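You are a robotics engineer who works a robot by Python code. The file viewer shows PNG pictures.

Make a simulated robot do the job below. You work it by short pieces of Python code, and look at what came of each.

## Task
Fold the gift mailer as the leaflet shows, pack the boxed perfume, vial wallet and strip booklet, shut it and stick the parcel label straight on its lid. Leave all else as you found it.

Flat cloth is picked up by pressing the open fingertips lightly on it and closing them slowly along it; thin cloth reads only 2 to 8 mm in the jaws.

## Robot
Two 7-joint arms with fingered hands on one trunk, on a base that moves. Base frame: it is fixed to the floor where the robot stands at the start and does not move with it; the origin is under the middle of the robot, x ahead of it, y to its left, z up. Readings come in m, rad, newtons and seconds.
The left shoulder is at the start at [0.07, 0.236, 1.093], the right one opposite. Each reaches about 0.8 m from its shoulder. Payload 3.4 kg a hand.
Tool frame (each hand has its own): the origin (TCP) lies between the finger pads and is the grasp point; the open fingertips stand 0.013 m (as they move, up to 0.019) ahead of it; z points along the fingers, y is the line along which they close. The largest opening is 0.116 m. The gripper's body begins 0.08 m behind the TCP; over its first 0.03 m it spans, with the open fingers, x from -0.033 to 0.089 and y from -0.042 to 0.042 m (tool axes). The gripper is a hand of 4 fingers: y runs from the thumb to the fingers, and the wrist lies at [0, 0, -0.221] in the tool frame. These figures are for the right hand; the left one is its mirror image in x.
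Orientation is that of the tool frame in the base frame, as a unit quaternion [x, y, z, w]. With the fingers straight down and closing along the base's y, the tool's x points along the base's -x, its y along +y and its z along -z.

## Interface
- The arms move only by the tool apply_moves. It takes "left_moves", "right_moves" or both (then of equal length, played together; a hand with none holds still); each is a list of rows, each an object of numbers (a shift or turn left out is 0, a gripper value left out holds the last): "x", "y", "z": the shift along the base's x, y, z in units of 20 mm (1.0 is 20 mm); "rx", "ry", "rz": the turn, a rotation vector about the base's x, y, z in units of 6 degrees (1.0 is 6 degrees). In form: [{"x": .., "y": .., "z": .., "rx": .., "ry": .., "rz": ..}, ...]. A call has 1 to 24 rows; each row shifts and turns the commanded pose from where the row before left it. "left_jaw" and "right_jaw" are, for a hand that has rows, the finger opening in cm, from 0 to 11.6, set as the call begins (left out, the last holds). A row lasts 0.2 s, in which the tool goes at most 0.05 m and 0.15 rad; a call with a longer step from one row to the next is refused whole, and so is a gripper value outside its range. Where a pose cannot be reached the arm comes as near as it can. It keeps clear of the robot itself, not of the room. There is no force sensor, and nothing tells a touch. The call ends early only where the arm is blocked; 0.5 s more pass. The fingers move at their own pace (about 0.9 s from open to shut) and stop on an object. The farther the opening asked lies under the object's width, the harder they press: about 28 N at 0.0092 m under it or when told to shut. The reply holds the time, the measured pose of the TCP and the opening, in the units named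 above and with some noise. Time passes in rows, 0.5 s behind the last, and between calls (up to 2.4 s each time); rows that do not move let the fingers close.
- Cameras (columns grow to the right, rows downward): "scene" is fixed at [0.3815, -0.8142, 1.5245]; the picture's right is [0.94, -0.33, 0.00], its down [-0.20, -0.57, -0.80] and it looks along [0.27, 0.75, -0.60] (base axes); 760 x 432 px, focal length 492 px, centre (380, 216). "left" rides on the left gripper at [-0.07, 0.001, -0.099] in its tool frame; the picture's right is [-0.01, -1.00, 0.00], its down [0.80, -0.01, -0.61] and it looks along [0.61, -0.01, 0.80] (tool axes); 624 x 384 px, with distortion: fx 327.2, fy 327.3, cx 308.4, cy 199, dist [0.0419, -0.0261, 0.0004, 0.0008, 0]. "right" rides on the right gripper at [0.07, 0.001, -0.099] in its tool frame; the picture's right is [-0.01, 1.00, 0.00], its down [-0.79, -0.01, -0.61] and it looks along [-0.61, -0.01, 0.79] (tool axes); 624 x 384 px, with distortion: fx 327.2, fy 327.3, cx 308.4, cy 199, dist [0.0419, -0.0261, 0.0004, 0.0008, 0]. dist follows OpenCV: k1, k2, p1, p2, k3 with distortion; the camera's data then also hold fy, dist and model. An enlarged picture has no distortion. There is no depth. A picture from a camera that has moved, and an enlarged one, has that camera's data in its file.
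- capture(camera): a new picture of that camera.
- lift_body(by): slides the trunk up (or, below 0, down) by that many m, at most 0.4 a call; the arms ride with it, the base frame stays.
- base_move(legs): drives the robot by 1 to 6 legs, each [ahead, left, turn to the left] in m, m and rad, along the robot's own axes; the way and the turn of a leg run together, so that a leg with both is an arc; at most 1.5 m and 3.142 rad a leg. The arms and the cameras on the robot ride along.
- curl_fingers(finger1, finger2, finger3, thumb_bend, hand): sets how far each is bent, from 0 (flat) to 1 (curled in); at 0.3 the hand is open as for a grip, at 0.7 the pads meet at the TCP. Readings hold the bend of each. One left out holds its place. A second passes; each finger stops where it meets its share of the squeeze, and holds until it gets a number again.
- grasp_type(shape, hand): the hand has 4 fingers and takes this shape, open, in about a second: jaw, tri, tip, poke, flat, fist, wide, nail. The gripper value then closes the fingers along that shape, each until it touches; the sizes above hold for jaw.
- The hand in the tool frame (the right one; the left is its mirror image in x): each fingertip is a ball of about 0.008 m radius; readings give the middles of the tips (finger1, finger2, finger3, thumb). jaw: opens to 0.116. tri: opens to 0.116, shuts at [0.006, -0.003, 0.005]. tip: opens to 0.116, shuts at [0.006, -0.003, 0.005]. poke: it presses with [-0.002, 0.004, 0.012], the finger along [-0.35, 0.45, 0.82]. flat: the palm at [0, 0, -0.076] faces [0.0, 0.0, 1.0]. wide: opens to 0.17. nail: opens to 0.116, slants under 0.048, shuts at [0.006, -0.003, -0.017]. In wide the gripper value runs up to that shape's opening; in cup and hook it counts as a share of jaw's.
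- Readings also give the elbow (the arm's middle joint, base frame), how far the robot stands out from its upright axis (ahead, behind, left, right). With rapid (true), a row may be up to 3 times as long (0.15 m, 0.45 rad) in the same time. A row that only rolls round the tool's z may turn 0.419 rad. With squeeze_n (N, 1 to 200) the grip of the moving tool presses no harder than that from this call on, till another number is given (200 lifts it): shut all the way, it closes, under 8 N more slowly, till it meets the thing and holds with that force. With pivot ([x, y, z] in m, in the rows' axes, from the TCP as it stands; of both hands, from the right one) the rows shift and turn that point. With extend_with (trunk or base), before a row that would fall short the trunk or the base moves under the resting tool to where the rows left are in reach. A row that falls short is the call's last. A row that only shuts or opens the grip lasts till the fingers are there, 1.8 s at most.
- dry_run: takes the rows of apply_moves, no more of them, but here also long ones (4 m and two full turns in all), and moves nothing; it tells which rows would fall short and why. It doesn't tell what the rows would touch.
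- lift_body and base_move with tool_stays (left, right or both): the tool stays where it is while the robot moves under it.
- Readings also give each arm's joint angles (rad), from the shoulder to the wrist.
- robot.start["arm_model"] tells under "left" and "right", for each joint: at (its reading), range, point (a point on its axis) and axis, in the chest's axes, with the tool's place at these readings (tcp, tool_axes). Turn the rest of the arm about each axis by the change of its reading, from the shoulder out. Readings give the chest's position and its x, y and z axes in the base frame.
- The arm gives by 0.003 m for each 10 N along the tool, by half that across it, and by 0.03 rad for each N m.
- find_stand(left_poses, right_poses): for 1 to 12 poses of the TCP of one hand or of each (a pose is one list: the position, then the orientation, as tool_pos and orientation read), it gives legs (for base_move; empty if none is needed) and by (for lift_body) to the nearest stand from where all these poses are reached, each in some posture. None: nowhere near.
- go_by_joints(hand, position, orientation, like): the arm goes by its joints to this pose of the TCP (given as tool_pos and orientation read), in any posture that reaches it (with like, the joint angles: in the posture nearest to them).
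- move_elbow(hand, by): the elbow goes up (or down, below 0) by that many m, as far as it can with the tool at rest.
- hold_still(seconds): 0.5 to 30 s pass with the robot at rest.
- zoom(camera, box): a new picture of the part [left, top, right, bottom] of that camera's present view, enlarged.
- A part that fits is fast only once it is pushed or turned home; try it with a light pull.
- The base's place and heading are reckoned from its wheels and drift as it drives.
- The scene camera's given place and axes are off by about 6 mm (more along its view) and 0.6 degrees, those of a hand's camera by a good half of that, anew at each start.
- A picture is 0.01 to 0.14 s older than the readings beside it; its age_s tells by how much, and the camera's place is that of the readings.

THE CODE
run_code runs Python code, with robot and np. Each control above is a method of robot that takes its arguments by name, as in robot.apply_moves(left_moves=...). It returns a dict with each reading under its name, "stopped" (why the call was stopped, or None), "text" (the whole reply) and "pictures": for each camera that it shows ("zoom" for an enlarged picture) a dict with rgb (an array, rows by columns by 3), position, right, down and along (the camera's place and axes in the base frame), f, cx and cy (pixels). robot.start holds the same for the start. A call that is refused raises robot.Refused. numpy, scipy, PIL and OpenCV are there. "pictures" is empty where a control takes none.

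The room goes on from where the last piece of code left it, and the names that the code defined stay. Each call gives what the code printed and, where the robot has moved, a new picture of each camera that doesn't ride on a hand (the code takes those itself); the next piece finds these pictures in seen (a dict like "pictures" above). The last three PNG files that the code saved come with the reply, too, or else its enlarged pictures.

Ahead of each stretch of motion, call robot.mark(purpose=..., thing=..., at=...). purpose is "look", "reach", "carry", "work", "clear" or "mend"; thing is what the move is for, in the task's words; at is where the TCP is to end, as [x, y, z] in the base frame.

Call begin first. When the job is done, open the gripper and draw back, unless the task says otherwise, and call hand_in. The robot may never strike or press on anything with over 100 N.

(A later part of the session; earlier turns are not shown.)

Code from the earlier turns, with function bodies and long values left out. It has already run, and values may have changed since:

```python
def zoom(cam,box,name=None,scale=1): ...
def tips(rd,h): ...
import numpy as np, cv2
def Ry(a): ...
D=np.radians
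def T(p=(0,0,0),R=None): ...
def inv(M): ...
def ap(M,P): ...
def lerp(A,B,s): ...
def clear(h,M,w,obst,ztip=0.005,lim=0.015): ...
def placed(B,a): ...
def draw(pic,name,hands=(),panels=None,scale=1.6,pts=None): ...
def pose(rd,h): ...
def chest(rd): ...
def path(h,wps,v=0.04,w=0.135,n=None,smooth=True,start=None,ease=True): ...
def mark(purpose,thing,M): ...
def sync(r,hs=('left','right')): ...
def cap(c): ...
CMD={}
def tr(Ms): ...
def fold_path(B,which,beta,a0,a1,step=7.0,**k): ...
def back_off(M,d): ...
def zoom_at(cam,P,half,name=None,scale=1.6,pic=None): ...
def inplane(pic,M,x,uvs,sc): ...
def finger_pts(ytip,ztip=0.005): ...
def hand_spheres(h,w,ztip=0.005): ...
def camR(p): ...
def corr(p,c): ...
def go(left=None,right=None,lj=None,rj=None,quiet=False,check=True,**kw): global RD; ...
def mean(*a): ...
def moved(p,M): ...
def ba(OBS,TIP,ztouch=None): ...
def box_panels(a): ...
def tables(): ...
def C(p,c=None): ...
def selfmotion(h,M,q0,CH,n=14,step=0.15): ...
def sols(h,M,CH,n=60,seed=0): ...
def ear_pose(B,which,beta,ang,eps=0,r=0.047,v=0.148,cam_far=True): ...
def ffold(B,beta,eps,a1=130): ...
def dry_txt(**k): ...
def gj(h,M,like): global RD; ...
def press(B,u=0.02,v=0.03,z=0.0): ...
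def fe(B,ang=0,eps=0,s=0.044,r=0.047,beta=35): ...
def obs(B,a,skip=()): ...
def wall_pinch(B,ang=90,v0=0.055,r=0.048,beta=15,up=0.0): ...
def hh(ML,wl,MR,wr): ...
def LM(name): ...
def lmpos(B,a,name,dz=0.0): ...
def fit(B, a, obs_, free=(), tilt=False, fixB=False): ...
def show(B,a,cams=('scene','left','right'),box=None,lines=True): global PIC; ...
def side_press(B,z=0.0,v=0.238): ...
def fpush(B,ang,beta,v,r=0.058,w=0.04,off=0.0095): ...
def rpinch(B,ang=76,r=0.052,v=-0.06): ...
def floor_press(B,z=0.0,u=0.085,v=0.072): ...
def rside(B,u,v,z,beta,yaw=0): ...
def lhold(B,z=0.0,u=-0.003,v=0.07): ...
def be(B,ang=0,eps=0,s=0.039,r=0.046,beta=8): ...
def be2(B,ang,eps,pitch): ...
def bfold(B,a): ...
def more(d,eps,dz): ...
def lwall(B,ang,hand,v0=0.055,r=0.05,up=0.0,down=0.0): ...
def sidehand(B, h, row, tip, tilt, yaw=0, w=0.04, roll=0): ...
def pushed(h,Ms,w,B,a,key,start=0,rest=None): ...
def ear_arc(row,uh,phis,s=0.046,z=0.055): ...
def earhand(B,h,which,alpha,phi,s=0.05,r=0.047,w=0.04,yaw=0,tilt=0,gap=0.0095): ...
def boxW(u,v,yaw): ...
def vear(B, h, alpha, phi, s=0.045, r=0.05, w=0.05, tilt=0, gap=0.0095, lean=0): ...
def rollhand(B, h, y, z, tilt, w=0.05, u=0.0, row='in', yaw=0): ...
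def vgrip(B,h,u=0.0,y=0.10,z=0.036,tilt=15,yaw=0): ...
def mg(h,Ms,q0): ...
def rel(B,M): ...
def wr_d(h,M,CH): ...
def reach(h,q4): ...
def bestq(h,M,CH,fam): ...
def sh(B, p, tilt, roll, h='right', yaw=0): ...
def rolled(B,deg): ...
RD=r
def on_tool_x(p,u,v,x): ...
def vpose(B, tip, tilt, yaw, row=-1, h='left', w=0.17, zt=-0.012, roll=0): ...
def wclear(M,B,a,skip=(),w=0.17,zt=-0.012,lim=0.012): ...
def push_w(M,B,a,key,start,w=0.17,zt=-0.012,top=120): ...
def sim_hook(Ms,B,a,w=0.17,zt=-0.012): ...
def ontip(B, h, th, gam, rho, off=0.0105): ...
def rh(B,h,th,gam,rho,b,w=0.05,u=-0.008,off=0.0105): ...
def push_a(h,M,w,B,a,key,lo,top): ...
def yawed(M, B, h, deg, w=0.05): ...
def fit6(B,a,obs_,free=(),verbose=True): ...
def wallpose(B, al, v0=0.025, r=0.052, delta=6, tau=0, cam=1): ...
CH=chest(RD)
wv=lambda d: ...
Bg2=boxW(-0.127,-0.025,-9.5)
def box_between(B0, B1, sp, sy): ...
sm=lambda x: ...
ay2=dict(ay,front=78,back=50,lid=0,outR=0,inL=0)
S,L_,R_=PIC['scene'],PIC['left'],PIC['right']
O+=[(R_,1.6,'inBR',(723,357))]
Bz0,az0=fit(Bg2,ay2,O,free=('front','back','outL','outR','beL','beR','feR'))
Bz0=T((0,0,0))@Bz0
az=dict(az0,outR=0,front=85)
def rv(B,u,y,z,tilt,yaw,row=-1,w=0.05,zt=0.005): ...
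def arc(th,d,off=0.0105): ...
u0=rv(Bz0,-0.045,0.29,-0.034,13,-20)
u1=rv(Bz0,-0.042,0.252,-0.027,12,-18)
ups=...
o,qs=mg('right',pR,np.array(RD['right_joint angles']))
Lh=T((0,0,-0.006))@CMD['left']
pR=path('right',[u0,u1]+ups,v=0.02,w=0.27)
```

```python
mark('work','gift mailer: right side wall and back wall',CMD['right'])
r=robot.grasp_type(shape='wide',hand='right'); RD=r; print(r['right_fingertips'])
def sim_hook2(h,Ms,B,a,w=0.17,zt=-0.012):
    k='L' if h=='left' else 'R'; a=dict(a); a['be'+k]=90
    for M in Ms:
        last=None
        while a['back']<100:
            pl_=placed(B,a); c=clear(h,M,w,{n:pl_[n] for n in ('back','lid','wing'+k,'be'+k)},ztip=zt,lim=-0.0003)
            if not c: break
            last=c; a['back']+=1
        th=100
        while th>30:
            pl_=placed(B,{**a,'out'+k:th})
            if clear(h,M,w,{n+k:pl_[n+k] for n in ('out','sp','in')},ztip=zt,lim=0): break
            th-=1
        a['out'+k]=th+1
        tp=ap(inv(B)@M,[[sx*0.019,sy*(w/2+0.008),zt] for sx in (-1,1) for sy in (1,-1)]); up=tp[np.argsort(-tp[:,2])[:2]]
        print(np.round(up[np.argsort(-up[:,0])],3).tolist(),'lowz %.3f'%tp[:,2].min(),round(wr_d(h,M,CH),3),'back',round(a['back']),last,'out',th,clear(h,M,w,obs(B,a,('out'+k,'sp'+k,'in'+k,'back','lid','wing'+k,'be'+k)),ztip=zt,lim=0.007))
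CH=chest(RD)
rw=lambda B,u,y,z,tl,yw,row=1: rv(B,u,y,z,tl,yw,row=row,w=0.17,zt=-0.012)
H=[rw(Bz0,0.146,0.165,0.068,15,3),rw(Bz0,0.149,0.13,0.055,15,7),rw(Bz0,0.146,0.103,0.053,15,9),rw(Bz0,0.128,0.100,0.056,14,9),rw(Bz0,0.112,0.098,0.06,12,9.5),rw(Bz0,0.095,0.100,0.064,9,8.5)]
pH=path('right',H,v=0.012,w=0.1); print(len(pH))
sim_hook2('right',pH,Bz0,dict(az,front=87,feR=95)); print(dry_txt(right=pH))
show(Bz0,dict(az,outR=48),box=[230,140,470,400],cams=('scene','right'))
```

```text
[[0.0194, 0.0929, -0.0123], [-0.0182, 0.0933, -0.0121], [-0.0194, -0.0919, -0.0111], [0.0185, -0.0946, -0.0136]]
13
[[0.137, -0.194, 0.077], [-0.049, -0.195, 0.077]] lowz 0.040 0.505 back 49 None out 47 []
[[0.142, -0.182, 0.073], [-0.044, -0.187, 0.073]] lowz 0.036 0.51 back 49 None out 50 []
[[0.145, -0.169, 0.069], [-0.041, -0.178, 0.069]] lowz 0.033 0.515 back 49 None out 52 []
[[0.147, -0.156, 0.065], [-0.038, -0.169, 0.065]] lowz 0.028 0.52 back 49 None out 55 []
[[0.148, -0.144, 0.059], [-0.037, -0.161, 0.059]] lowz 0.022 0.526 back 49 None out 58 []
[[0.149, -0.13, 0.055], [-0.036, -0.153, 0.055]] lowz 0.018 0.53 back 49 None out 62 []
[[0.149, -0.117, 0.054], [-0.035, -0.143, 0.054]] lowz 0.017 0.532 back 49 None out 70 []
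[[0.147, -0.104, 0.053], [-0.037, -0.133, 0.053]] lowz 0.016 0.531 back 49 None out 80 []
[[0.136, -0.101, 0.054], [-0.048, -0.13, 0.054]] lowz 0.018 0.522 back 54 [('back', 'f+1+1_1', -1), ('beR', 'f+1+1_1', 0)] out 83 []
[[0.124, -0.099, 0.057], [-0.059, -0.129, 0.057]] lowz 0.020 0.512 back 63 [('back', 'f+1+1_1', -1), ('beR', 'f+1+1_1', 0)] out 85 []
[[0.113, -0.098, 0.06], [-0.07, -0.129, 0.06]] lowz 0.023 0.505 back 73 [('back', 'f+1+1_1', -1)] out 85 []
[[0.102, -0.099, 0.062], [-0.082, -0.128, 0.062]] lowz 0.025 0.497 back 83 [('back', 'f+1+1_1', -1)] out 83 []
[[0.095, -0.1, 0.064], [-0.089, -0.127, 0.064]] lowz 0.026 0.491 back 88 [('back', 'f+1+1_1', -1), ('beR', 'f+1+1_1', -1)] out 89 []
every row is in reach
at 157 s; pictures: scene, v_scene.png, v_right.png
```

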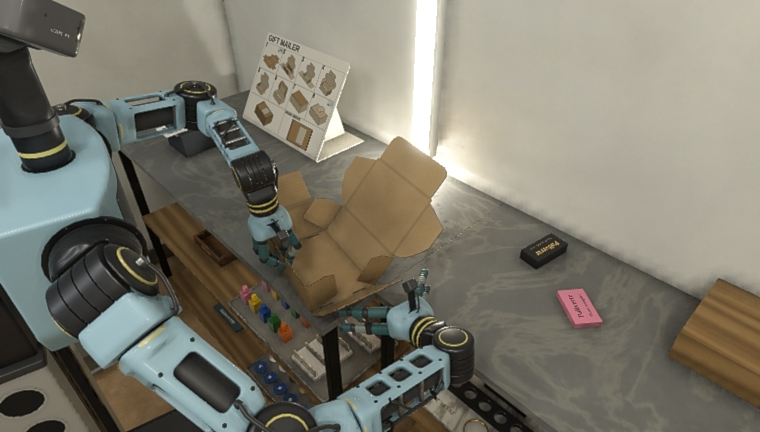

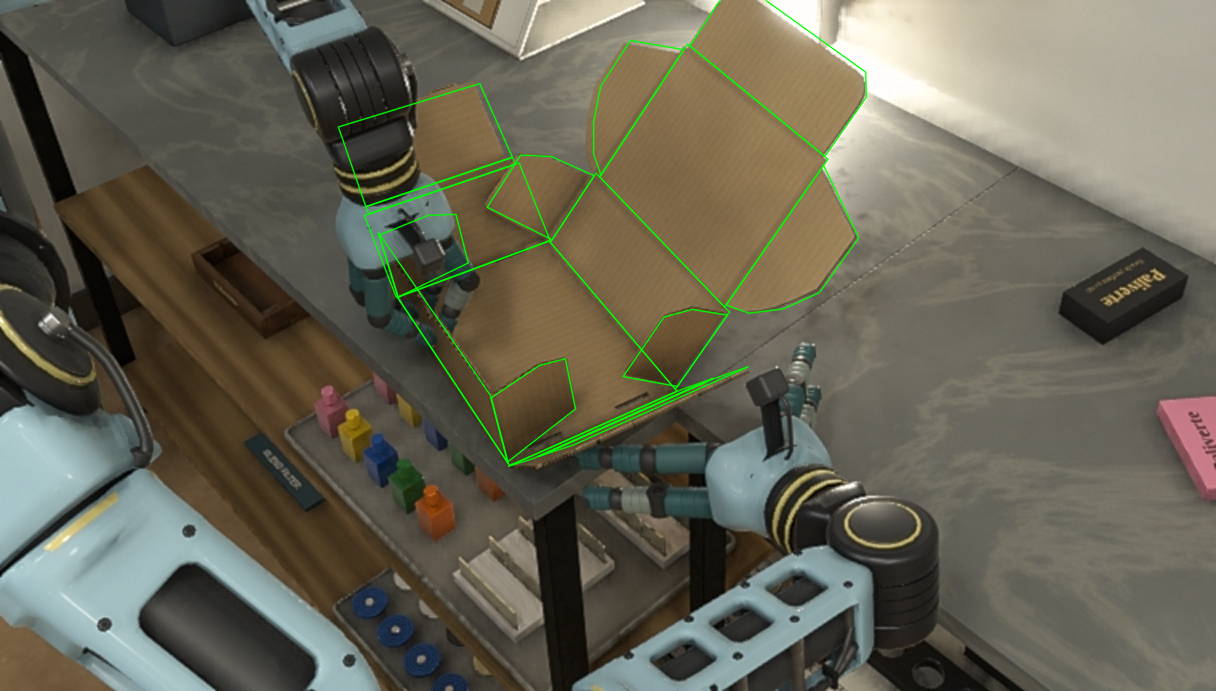

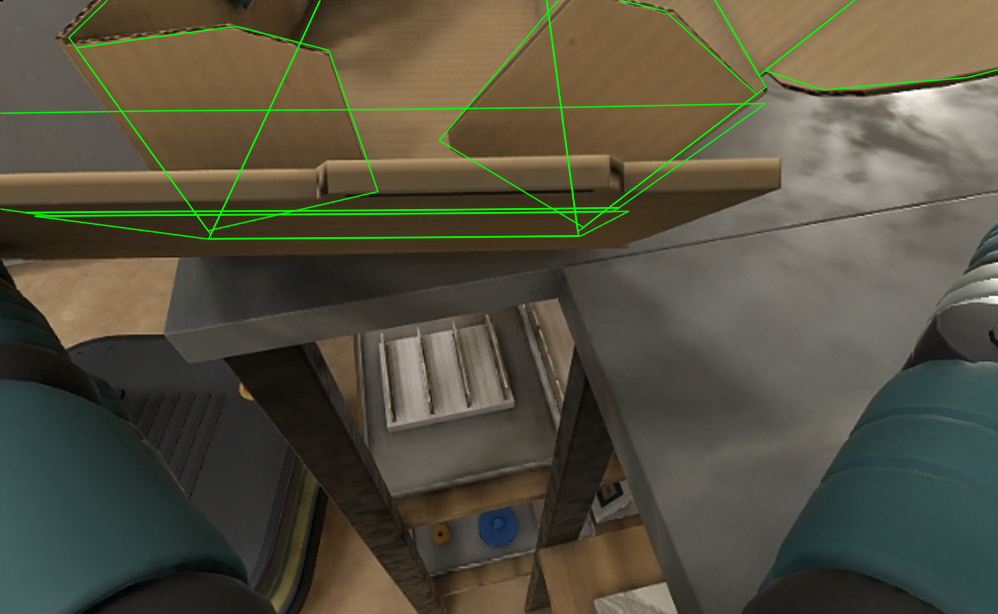

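```python
X=inv(Bz0)@CMD['left']; L1=Bz0@T(X[:3,3]+[0.0025,0,0],Ry(D(3))@X[:3,:3])
n=len(pH); pL=[lerp(CMD['left'],L1,s) for s in np.clip((np.arange(1,n+1)-5)/5,0,1)]
mark('work','gift mailer: right side wall and back wall',pH[-1])
go(left=pL,right=pH)
print(RD['right_fingertips'])
az.update(outR=84,back=84,front=87,feR=95,beR=86)
show(Bz0,az,box=[240,150,420,370])
```

```text
left pos [ 0.4421 -0.011   0.8126] err mm [1.  0.1 2.7] deg [ 0.1  0.1 -0.1] w 0.0008 q [ 1.42  0.48 -1.62  2.02  1.36 -1.45  1.55]
right pos [ 0.5498 -0.1149  0.8052] err mm [ 2.2 -0.5  1.3] deg [-0.  -0.   0.1] w 0.1686 q [ 0.45  0.67 -0.62  1.34  2.23 -1.39 -0.11]
t 160.4 stopped None chest z 1.0942
[[0.0188, 0.0901, -0.0094], [-0.0188, 0.095, -0.0135], [-0.019, -0.0941, -0.0127], [0.0191, -0.095, -0.0137]]
at 160 s; pictures: scene, v_scene.png, v_left.png, v_right.png
```

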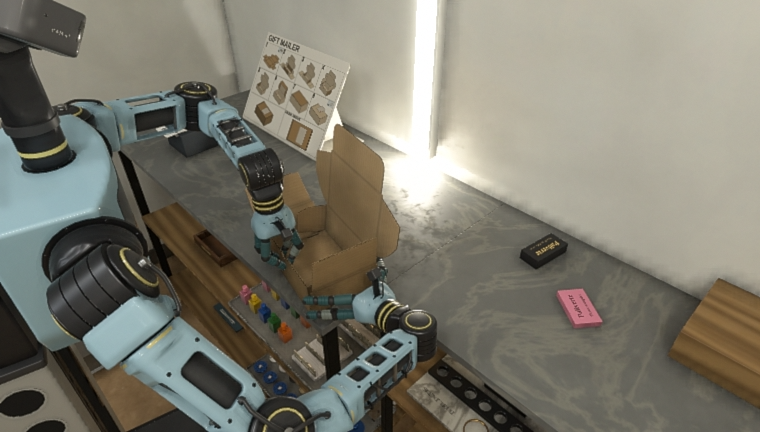

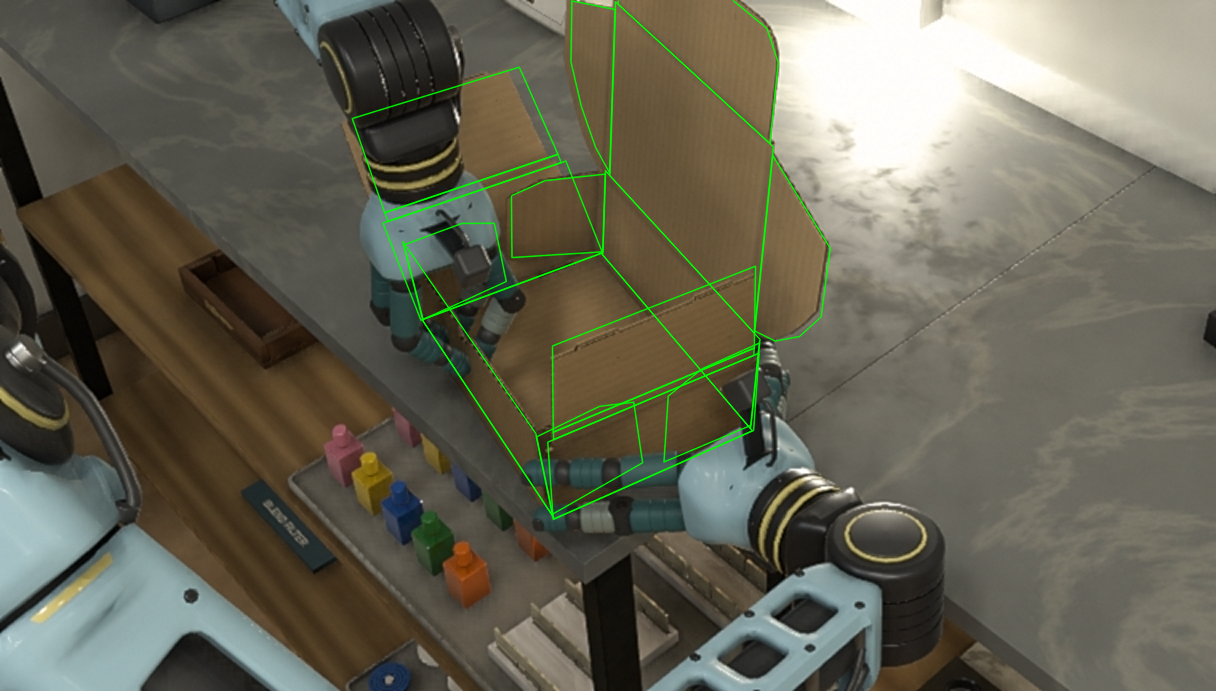

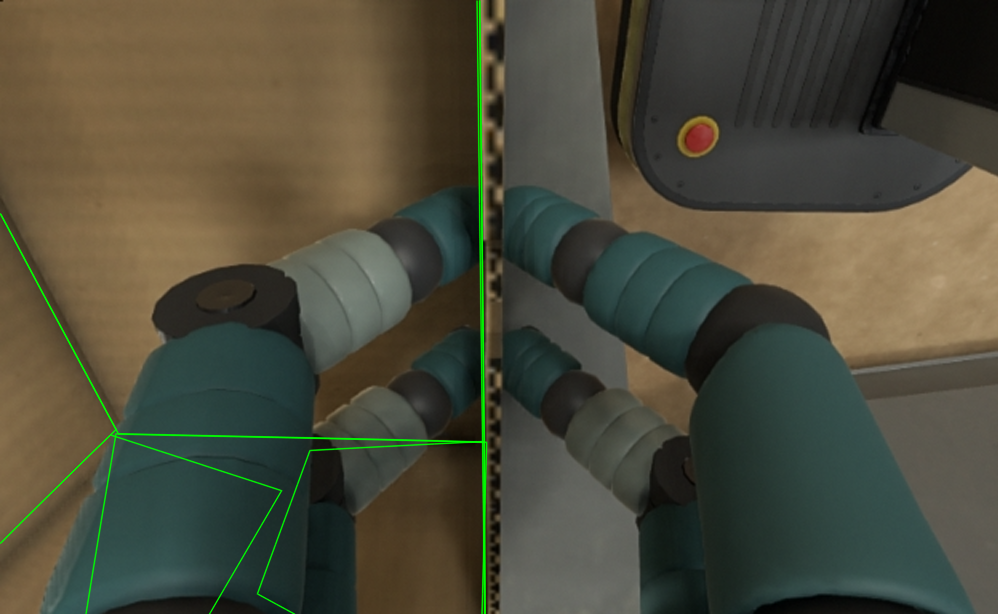

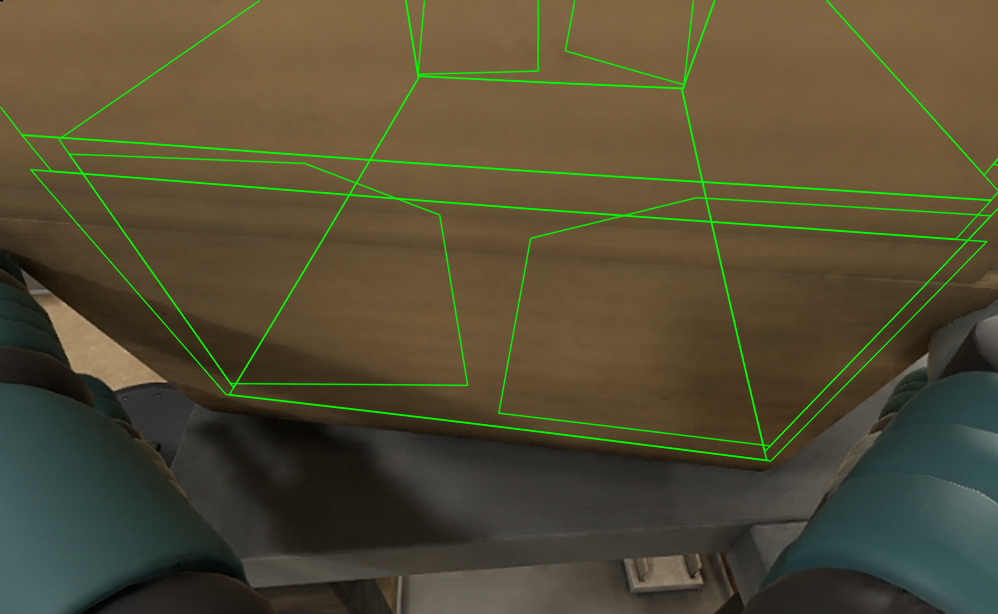

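```python
S,L_,R_=PIC['scene'],PIC['left'],PIC['right']
O=[(S,1.6,n,uv) for n,uv in dict(frontTopR=(535,436),lidTopR=(772,143),wingAR=(826,243),backTopL=(605,171),floorBL=(602,252),beAL=(508,194),inBL=(514,72),inBR=(755,274),inFR=(552,355),outFR=(545,450),floorFL=(421,320)).items()]
O+=[(R_,1.6,'floorBR',(768,465)),(R_,1.6,'floorFR',(213,404))]
B3,a3=fit(Bz0,dict(az,inR=8,outR=79,outL=41),O,free=('front','back','outL','outR','inR','beL'))
print(np.round(ap(inv(B3),tips(RD,'right')),4))
V1=rw(B3,0.0925,0.1045,0.064,7.5,6.5); V2=rw(B3,0.092,0.107,0.064,7,3); V3=rw(B3,0.093,0.107,0.064,7,0)
pV=path('right',[V1,V2,V3],v=0.006,w=0.045); print(len(pV))
sim_hook2('right',pV,B3,dict(a3,feR=92))
draw(R_,'v_right.png',panels=placed(B3,a3))
```

```text
box W [-0.1312 -0.0241  0.7605] yaw -9.2 tilt [-0. -0.] {'front': 86.8, 'back': 83.6, 'lid': 0.0, 'beR': 86.0, 'inR': 2.4, 'feR': 95.0, 'feL': 87.1, 'beL': 67.0, 'outL': 41.0, 'inL': 0.0, 'outR': 81.1}
resid mm {'frontTopR': 0.2, 'lidTopR': 3.5, 'wingAR': 4.8, 'backTopL': 1.9, 'floorBL': 2.7, 'beAL': 1.2, 'inBL': 0.6, 'inBR': 1.7, 'inFR': 1.3, 'outFR': 2.1, 'floorFL': 1.5, 'floorBR': 3.2, 'floorFR': 4.3}
[[ 0.0958 -0.0969  0.0648]
 [ 0.1021 -0.106   0.0283]
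 [-0.085  -0.1333  0.0279]
 [-0.0867 -0.1285  0.0657]]
5
[[0.095, -0.101, 0.064], [-0.09, -0.126, 0.064]] lowz 0.026 0.488 back 89 [('back', 'f+1+1_1', 0)] out 89 []
[[0.092, -0.105, 0.064], [-0.093, -0.124, 0.064]] lowz 0.026 0.483 back 89 None out 90 []
[[0.092, -0.107, 0.064], [-0.094, -0.118, 0.064]] lowz 0.026 0.476 back 89 None out 90 [('front', 'f+1-1_2', 7), ('feR', 'f+1-1_2', 7)]
[[0.092, -0.107, 0.064], [-0.094, -0.112, 0.064]] lowz 0.026 0.469 back 89 None out 90 [('front', 'f+1-1_2', 3), ('feR', 'f+1-1_2', 3)]
[[0.093, -0.107, 0.064], [-0.093, -0.107, 0.064]] lowz 0.026 0.465 back 89 None out 90 [('front', 'f+1-1_2', -1), ('feR', 'f+1-1_2', -1)]
at 160 s; pictures: v_right.png
```

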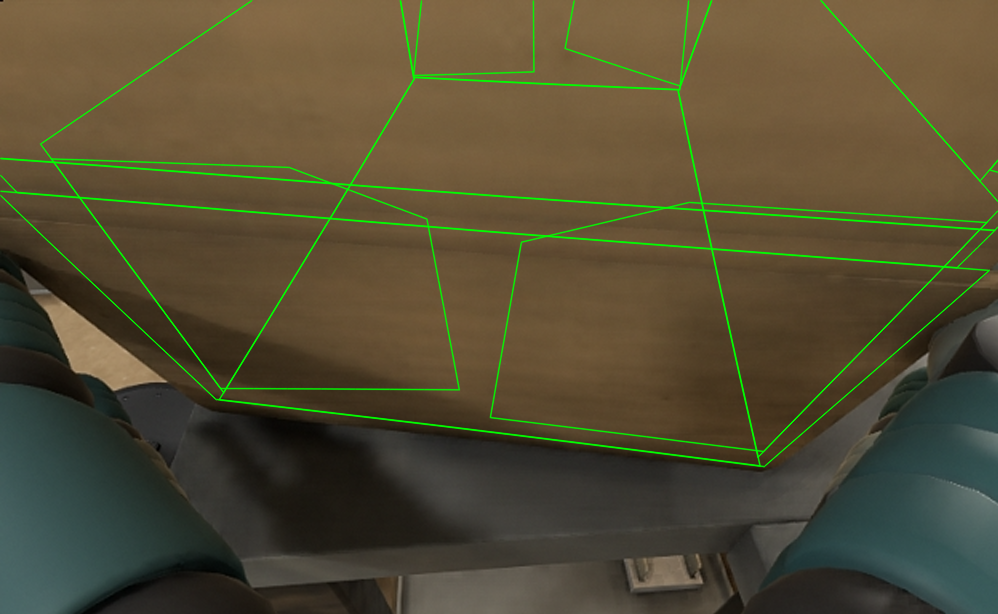

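```python
mark('work','gift mailer: hold front and back wall upright',V3)
go(right=pV,quiet=True)
go(right=[V3]*4,rj=0.145,squeeze_n=9)
print(RD['right_fingertips'],RD['right_bend'])
a3.update(outR=90,back=87,front=87,feR=92,beR=89)
show(B3,a3,box=[240,150,420,370])
```

```text
right pos [ 0.5433 -0.1101  0.8058] err mm [ 0.5 -0.4  1.6] deg [ 0.2  0.3 -0. ] w 0.1619 q [ 0.3   0.72 -0.55  1.49  2.27 -1.21 -0.1 ]
t 163.3 stopped None chest z 1.0942
[[0.0194, 0.0886, -0.0093], [-0.019, 0.0847, -0.008], [-0.0197, -0.0875, -0.0075], [0.0179, -0.0894, -0.0096]] [0.04, 0.09, 0.07, 0.11]
at 163 s; pictures: scene, v_scene.png, v_left.png, v_right.png
```

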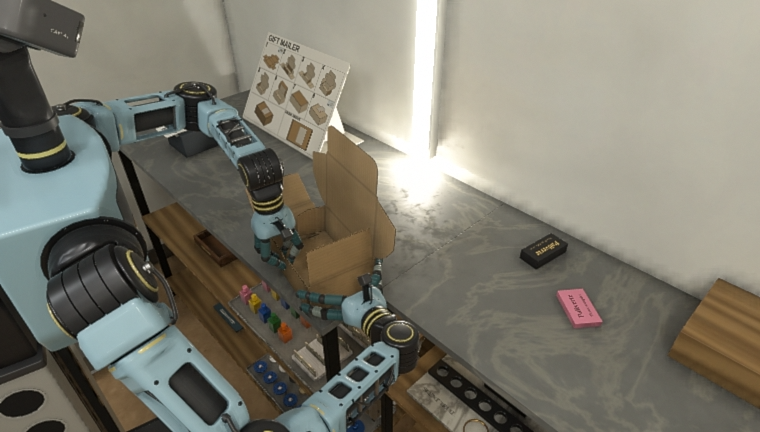

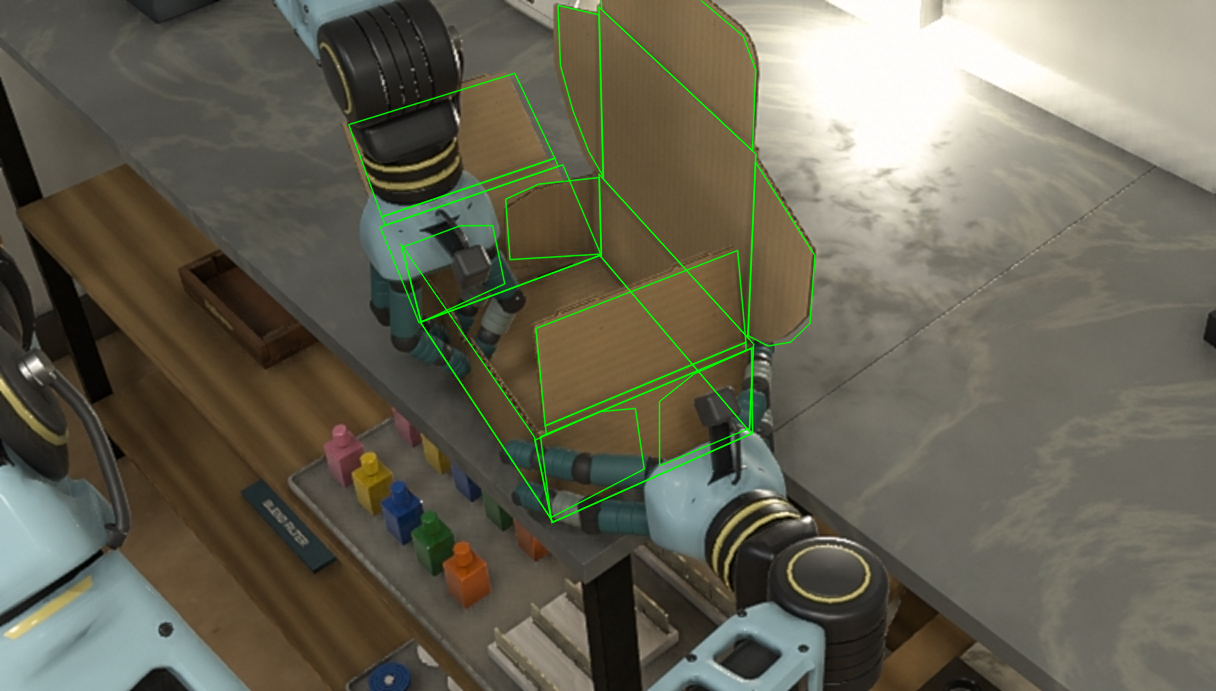

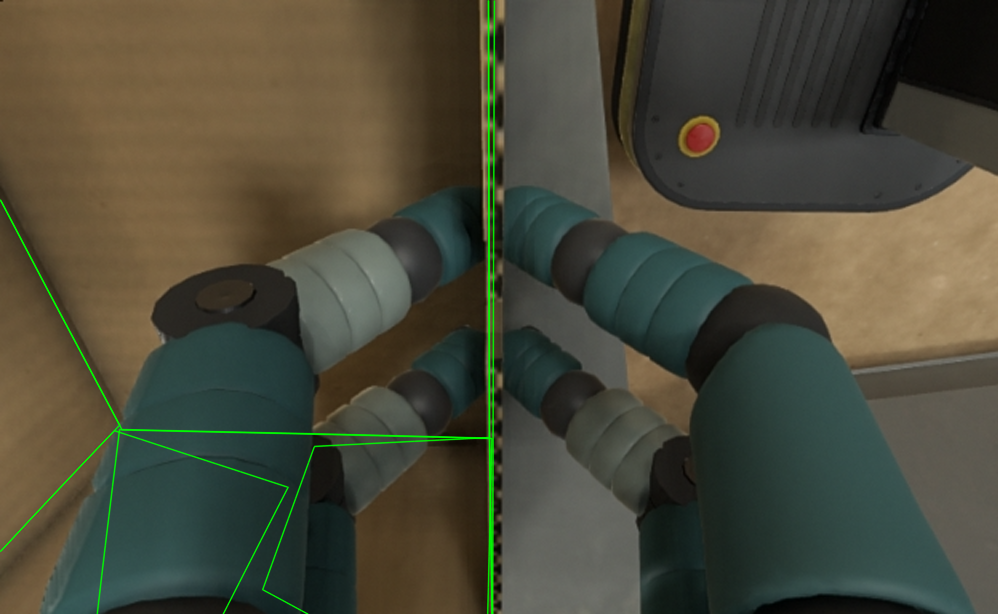

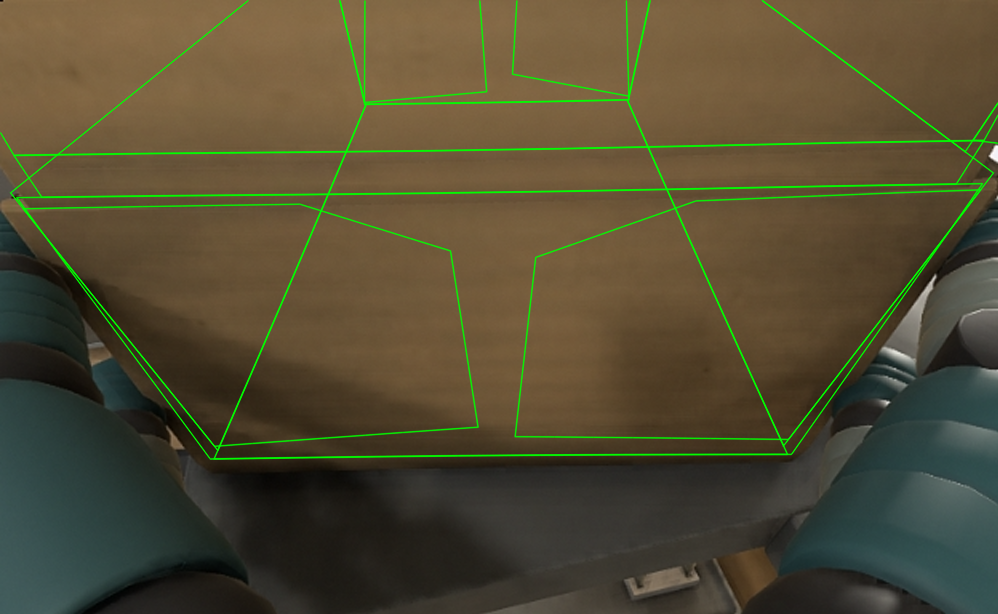

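```python
z=C(zoom('scene',[280,168,345,242]),'scene'); draw(z,'v_scene.png',scale=1.8); draw(z,'v_scene2.png',scale=1.8,panels={k:v for k,v in placed(B3,a3).items() if k in ('beL','outL','inL','floor')})
```

```text
at 163 s; pictures: v_scene.png, v_scene2.png
```

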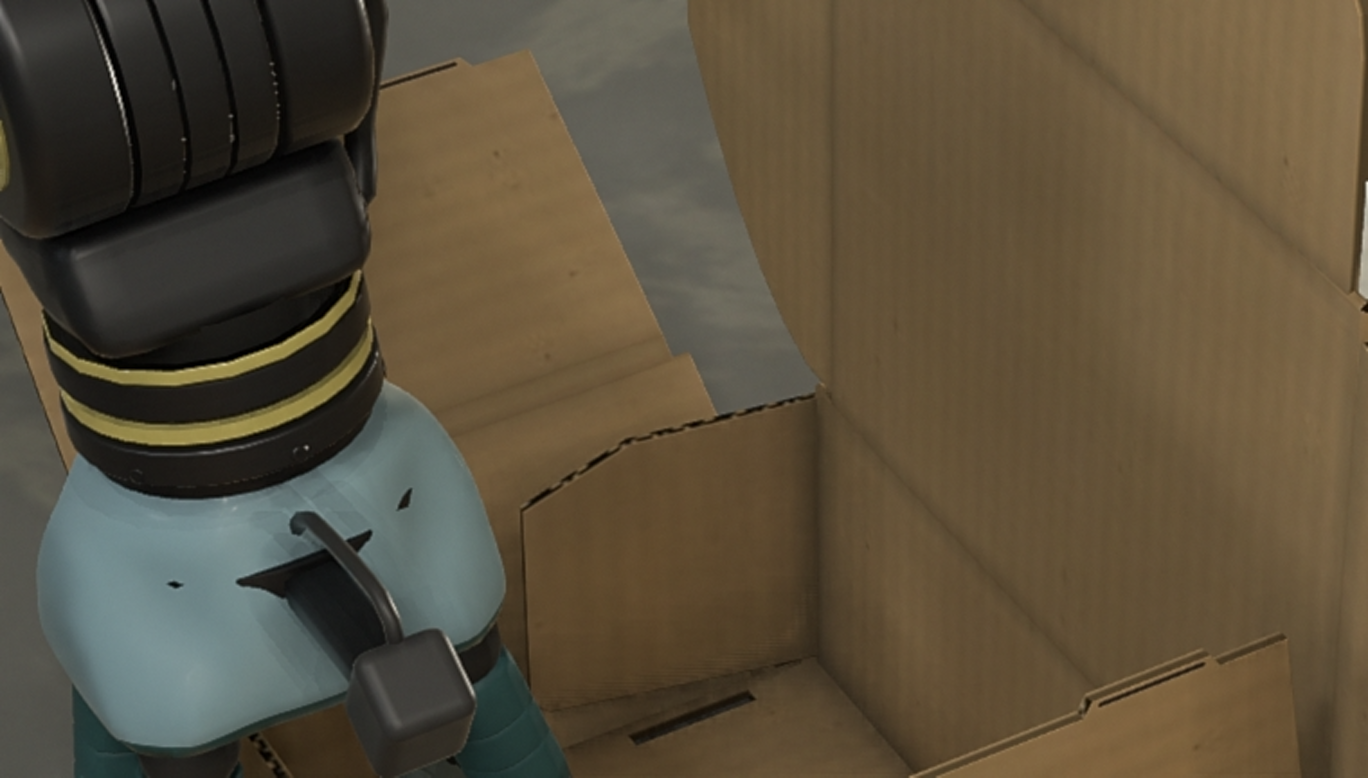

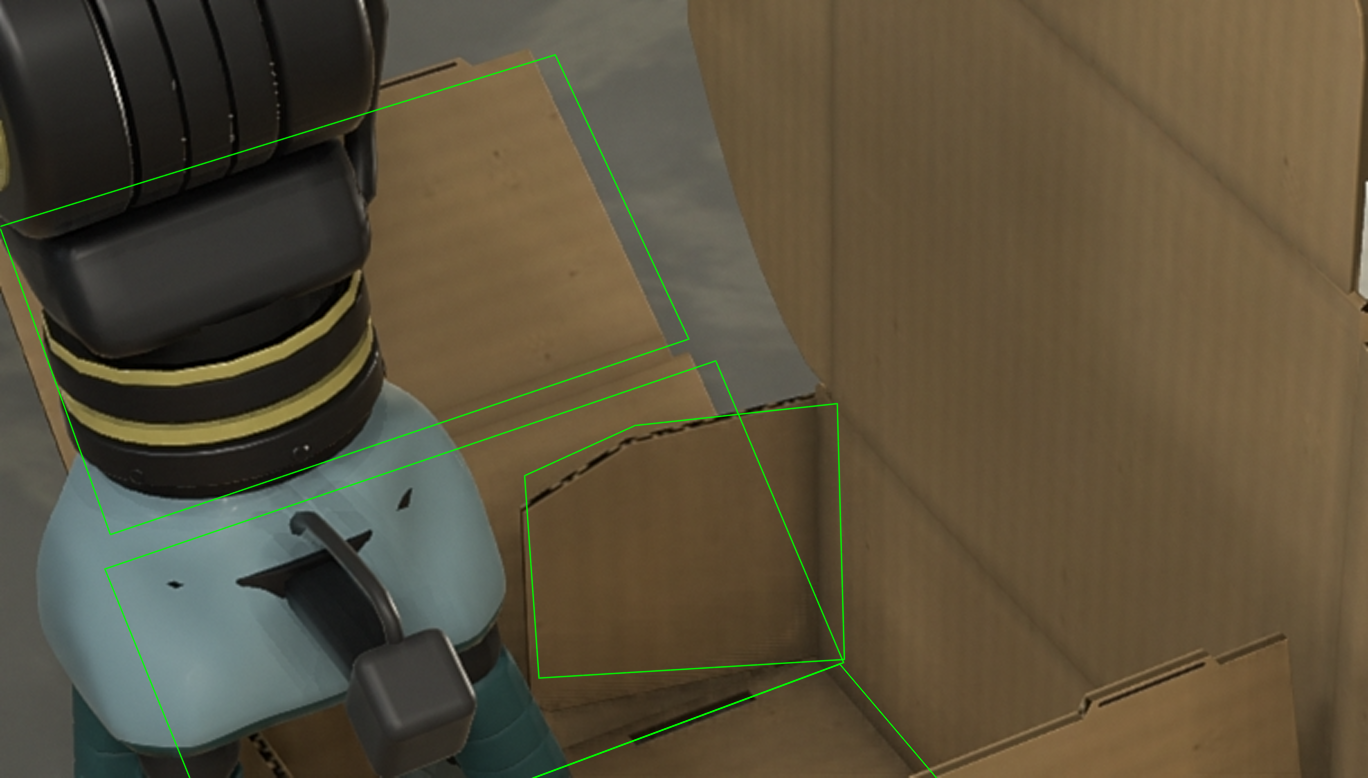

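```python
S,L_,R_=PIC['scene'],PIC['left'],PIC['right']
O=[(z,1.8,n,uv) for n,uv in dict(slotBL=(692,718),floorBL=(817,660),backTopL=(820,388),inBL=(529,51),outBL=(690,354),beAL=(523,509),inBR=(1283,637)).items()]
O+=[(S,1.6,n,uv) for n,uv in dict(inFR=(535,325),frontTopR=(534,436),lidTopR=(757,150),floorFL=(420,320)).items()]
O+=[(R_,1.6,'floorBR',(791,458)),(R_,1.6,'floorFR',(208,465))]
B4,a4=fit(B3,a3,O,free=('front','back','outL','outR','beL'))
def roll_pose(B,h,gam,rho,w=0.05,u=-0.005,yo=0.124,bmin=30,th=90):
    y,z=ontip(B,h,th,gam,rho); b=max(bmin,np.degrees(np.arcsin(np.clip((yo-y)/(w+0.016),0,1))))
    return rollhand(B,h,y,z,b,w=w,u=u),b
L0=CMD['left']
l1=B4@T((0,0.004,0.04))@inv(B4)@L0
l2=sh(B4,(-0.06,0.12,0.15),72,18,'left')
l3=sh(B4,(-0.025,0.245,0.135),48,62,'left',yaw=5)
l4=yawed(rollhand(B4,'left',0.268,0.10,34,u=-0.01),B4,'left',8)
l5=yawed(rh(B4,'left',35,0,0.056,30,u=-0.008),B4,'left',6)
pL=[L0]+path('left',[l1,l2,l3,l4,l5],v=0.036,w=0.18)
for M in pL: print(rel(B4,M),round(wr_d('left',M,CH),3),clear('left',M,0.05,obs(B4,a4),lim=0.02))
wp=[yawed(rh(B4,'left',55,0,0.055,30,u=-0.007),B4,'left',3),rh(B4,'left',75,0,0.054,30,u=-0.006),rh(B4,'left',89,4,0.053,30,u=-0.005)]
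for g,rho in ((22,0.05),(45,0.047)):
    M,b=roll_pose(B4,'left',g,rho); wp.append(M); print(g,round(b))
pL2=path('left',wp,v=0.018,start=l5); print(len(pL),len(pL2))
print(dry_txt(left=pL+pL2)); o,qs=mg('left',pL+pL2,np.array(RD['left_joint angles'])); print(o,np.round(qs[-1],2))
```

```text
box W [-0.1328 -0.024   0.7605] yaw -8.1 tilt [ 0. -0.] {'front': 85.9, 'back': 86.1, 'lid': 0.0, 'beR': 89.0, 'inR': 2.4, 'feR': 92.0, 'feL': 87.1, 'beL': 77.4, 'outL': 42.1, 'inL': 0.0, 'outR': 91.1}
resid mm {'slotBL': 2.7, 'floorBL': 2.5, 'backTopL': 1.4, 'inBL': 1.3, 'outBL': 2.4, 'beAL': 1.0, 'inBR': 1.2, 'inFR': 0.5, 'frontTopR': 1.3, 'lidTopR': 1.0, 'floorFL': 4.5, 'floorBR': 5.0, 'floorFR': 3.2}
[-0.077  0.022  0.049] z[ 0.03 -0.07 -1.  ] 0.359 []
[-0.077  0.023  0.071] z[ 0.03 -0.07 -1.  ] 0.355 []
[-0.076  0.034  0.104] z[ 0.03 -0.09 -1.  ] 0.346 []
[-0.071  0.061  0.127] z[ 0.02 -0.16 -0.99] 0.33 []
[-0.066  0.092  0.143] z[ 0.   -0.24 -0.97] 0.32 []
[-0.059  0.126  0.15 ] z[ 0.   -0.32 -0.95] 0.314 []
[-0.05   0.159  0.149] z[ 0.03 -0.41 -0.91] 0.313 []
[-0.042  0.188  0.146] z[ 0.05 -0.49 -0.87] 0.321 [('inL', 'f+1-1_2', 14)]
[-0.034  0.213  0.143] z[ 0.06 -0.56 -0.82] 0.335 [('inL', 'f+1-1_2', 2)]
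[-0.027  0.237  0.137] z[ 0.06 -0.64 -0.77] 0.355 [('inL', 'f-1-1_2', 8)]
[-0.022  0.258  0.129] z[ 0.07 -0.7  -0.71] 0.375 []
[-0.017  0.275  0.113] z[ 0.1  -0.75 -0.65] 0.39 []
[-0.014  0.289  0.088] z[ 0.12 -0.8  -0.59] 0.411 [('inL', 'f-1+1_2', 20)]
[-0.012  0.275  0.06 ] z[ 0.1  -0.85 -0.53] 0.428 [('inL', 'f-1+1_2', 19)]
[-0.01   0.257  0.048] z[ 0.09 -0.86 -0.5 ] 0.431 [('table', 'f-1-1_2', 9), ('inL', 'f-1+1_1', 12)]
22 30
45 35
15 11
every row is in reach
['j4:0.50', 'j4:0.49', 'j4:0.45', 'j4:0.38', 'j4:0.34', 'j4:0.32', 'j4:0.31', 'j4:0.34', 'j4:0.40', 'j4:0.49', 'j4:0.58', 'j5:0.54', 'j5:0.58', 'j6:0.60', 'j6:0.60', 'j6:0.60', 'j6:0.60', 'j6:0.61', 'j6:0.61', 'j6:0.62', 'j6:0.63', 'j6:0.66', 'j4:0.65', 'j4:0.64', 'j4:0.62', 'j4:0.60'] [ 0.44  0.87 -0.51  1.91  1.77 -1.24 -0.99]
at 163 s; pictures: scene
```

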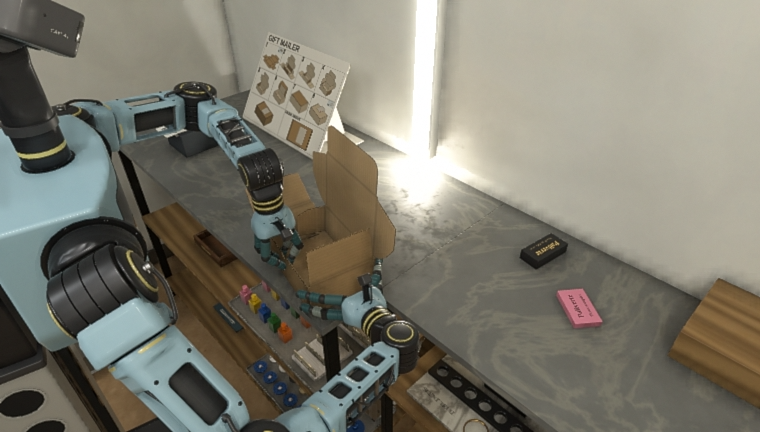

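```python
l2=sh(B4,(-0.06,0.12,0.16),72,18,'left'); l3=sh(B4,(-0.025,0.25,0.155),48,62,'left',yaw=5)
l4=yawed(rollhand(B4,'left',0.266,0.108,34,u=-0.01),B4,'left',8); l5=yawed(rh(B4,'left',37,0,0.058,31,u=-0.008),B4,'left',6)
pL=[L0]+path('left',[l1,l2,l3,l4,l5],v=0.036,w=0.18)
cl_=[c for M in pL for c in clear('left',M,0.05,obs(B4,a4),lim=0.02)]; print(cl_); assert min(c[2] for c in cl_)>=6
pL2=path('left',wp[:3],v=0.02,start=l5)
mark('work','gift mailer: left side wall',pL2[-1])
go(left=pL+pL2,lj=0.05,rapid=True)
print(RD['right_fingertips'])
a4.update(outL=89,inL=5,beL=89,feL=90)
show(B4,a4,box=[240,150,420,370])
```

```text
[('inL', 'f+1-1_2', 16), ('inL', 'f-1+1_2', 13), ('table', 'f-1-1_2', 15), ('inL', 'f-1+1_1', 8)]
left pos [0.483  0.1264 0.8747] err mm [0.4 2.1 0.1] deg [0.2 0.2 0. ] w 0.0499 q [ 1.09  1.25 -1.35  1.87  2.4  -0.92 -1.39]
t 170.2 stopped None chest z 1.0966
[[0.0188, 0.081, -0.0054], [-0.0199, 0.0733, -0.0011], [-0.0194, -0.0744, -0.0008], [0.0185, -0.0847, -0.0062]]
at 170 s; pictures: scene, v_scene.png, v_left.png, v_right.png
```

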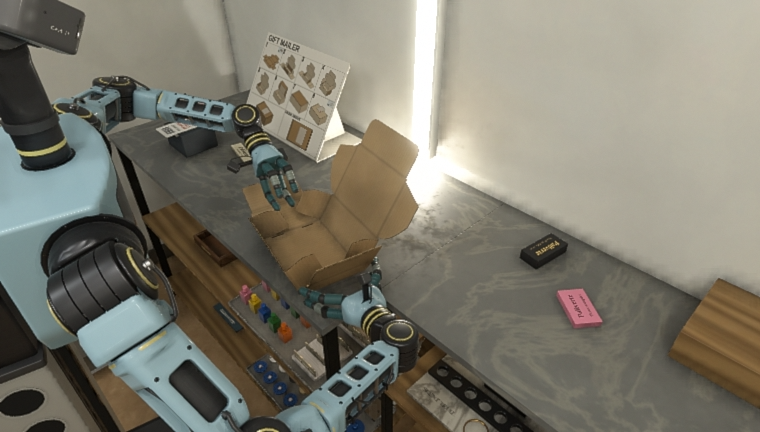

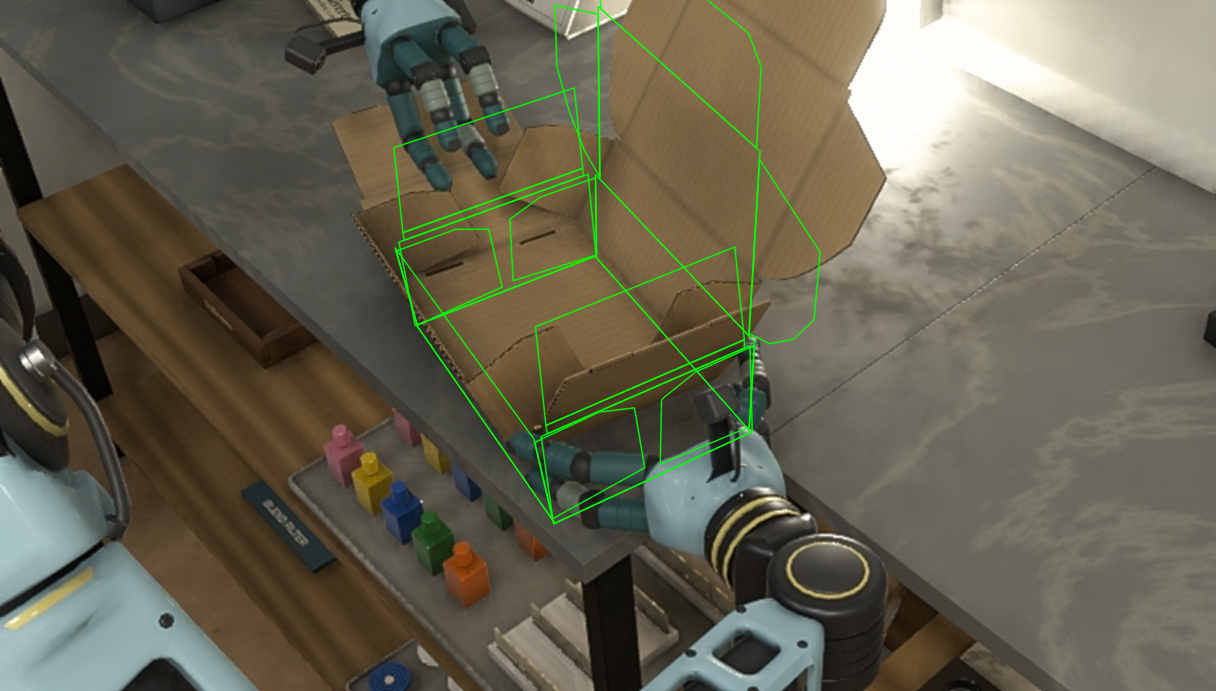

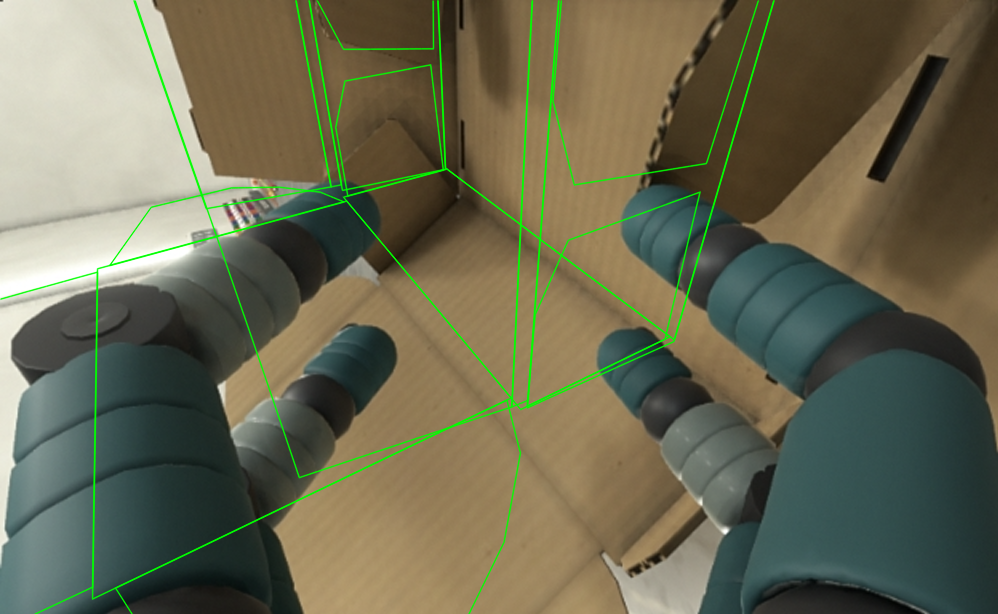

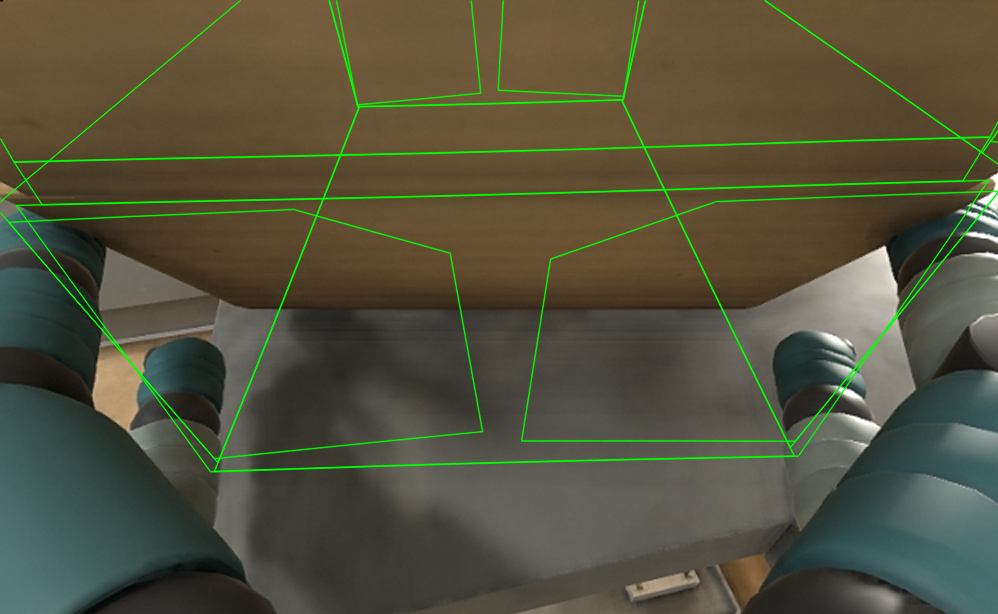

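```python
z=C(zoom('scene',[245,160,405,320]),'scene'); draw(z,'v_scene.png',scale=1.8)
```

```text
at 170 s; pictures: v_scene.png
```

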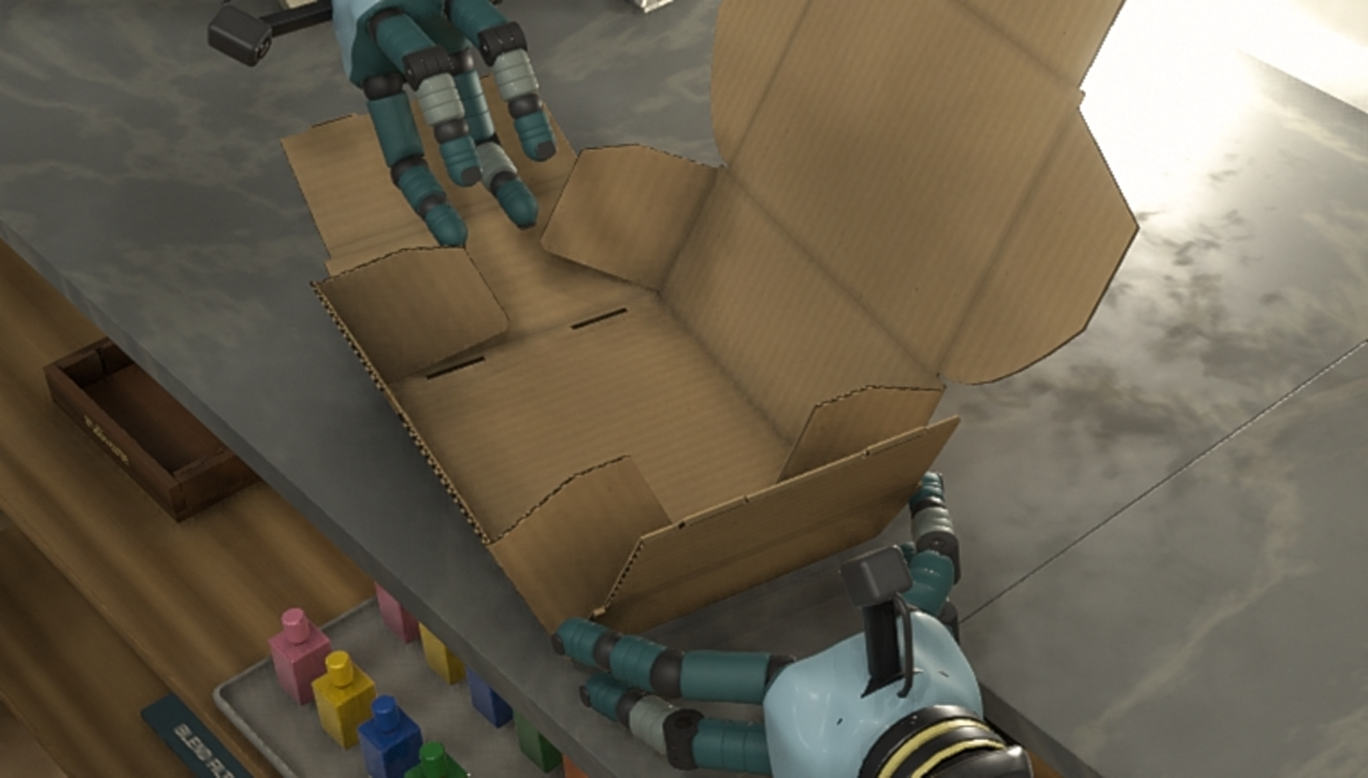

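```python
S,L_,R_=PIC['scene'],PIC['left'],PIC['right']
O=[(z,1.8,n,uv) for n,uv in dict(slotBL=(599,319),slotFL=(455,368),floorBL=(660,292),backTopL=(722,166),backTopR=(943,387),frontTopL=(313,284),frontTopR=(489,541),inFL=(281,139),outFL=(326,263),beAL=(580,152),beLowL=(541,243),feAL=(463,248),feLowL=(509,323),feAR=(628,457),beAR=(815,407),inFR=(641,540),inBR=(959,417),outFR=(596,614),lidTopR=(1084,94),wingAR=(1139,228)).items()]
O+=[(R_,1.6,'floorBR',(750,303)),(R_,1.6,'floorFR',(243,303)),(L_,1.6,'slotFL',(908,118))]
B5,a5=fit(B4@T((0,0.04,0)),dict(a4,outL=35,inL=0,outR=60,back=58,front=72),O,free=('front','back','lid','outL','inL','outR','inR','beL','feL','beR','feR'))
draw(z,'v_scene.png',scale=1.8,panels=placed(B5,a5))
print('L',rel(B5,CMD['left']),clear('left',CMD['left'],0.05,obs(B5,a5),lim=0.03)); print('R',rel(B5,CMD['right']),np.round(ap(inv(B5),tips(RD,'right')),3))
```

```text
box W [-0.1183  0.03    0.7605] yaw -9.2 tilt [-0.  0.] {'front': 71.8, 'back': 57.4, 'lid': 3.1, 'beR': 90.8, 'inR': -1.1, 'feR': 110.1, 'feL': 103.1, 'beL': 77.1, 'outL': 21.1, 'inL': -0.2, 'outR': 59.9}
resid mm {'slotBL': 3.3, 'slotFL': 4.6, 'floorBL': 3.6, 'backTopL': 3.4, 'backTopR': 5.7, 'frontTopL': 1.4, 'frontTopR': 11.2, 'inFL': 3.4, 'outFL': 2.3, 'beAL': 1.8, 'beLowL': 0.9, 'feAL': 0.8, 'feLowL': 0.7, 'feAR': 4.8, 'beAR': 2.8, 'inFR': 1.3, 'inBR': 1.8, 'outFR': 0.1, 'lidTopR': 7.2, 'wingAR': 9.9, 'floorBR': 5.2, 'floorFR': 17.4}
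L [-0.013  0.089  0.114] z[ 0.02 -0.87 -0.5 ] [('feL', 'f-1-1_2', -5), ('beL', 'f+1-1_1', 27)]
R [-0.004 -0.153  0.044] z[-0.    0.99 -0.12] [[ 0.079 -0.156  0.063]
 [ 0.071 -0.156  0.025]
 [-0.077 -0.156  0.026]
 [-0.087 -0.157  0.064]]
at 170 s; pictures: v_scene.png
```

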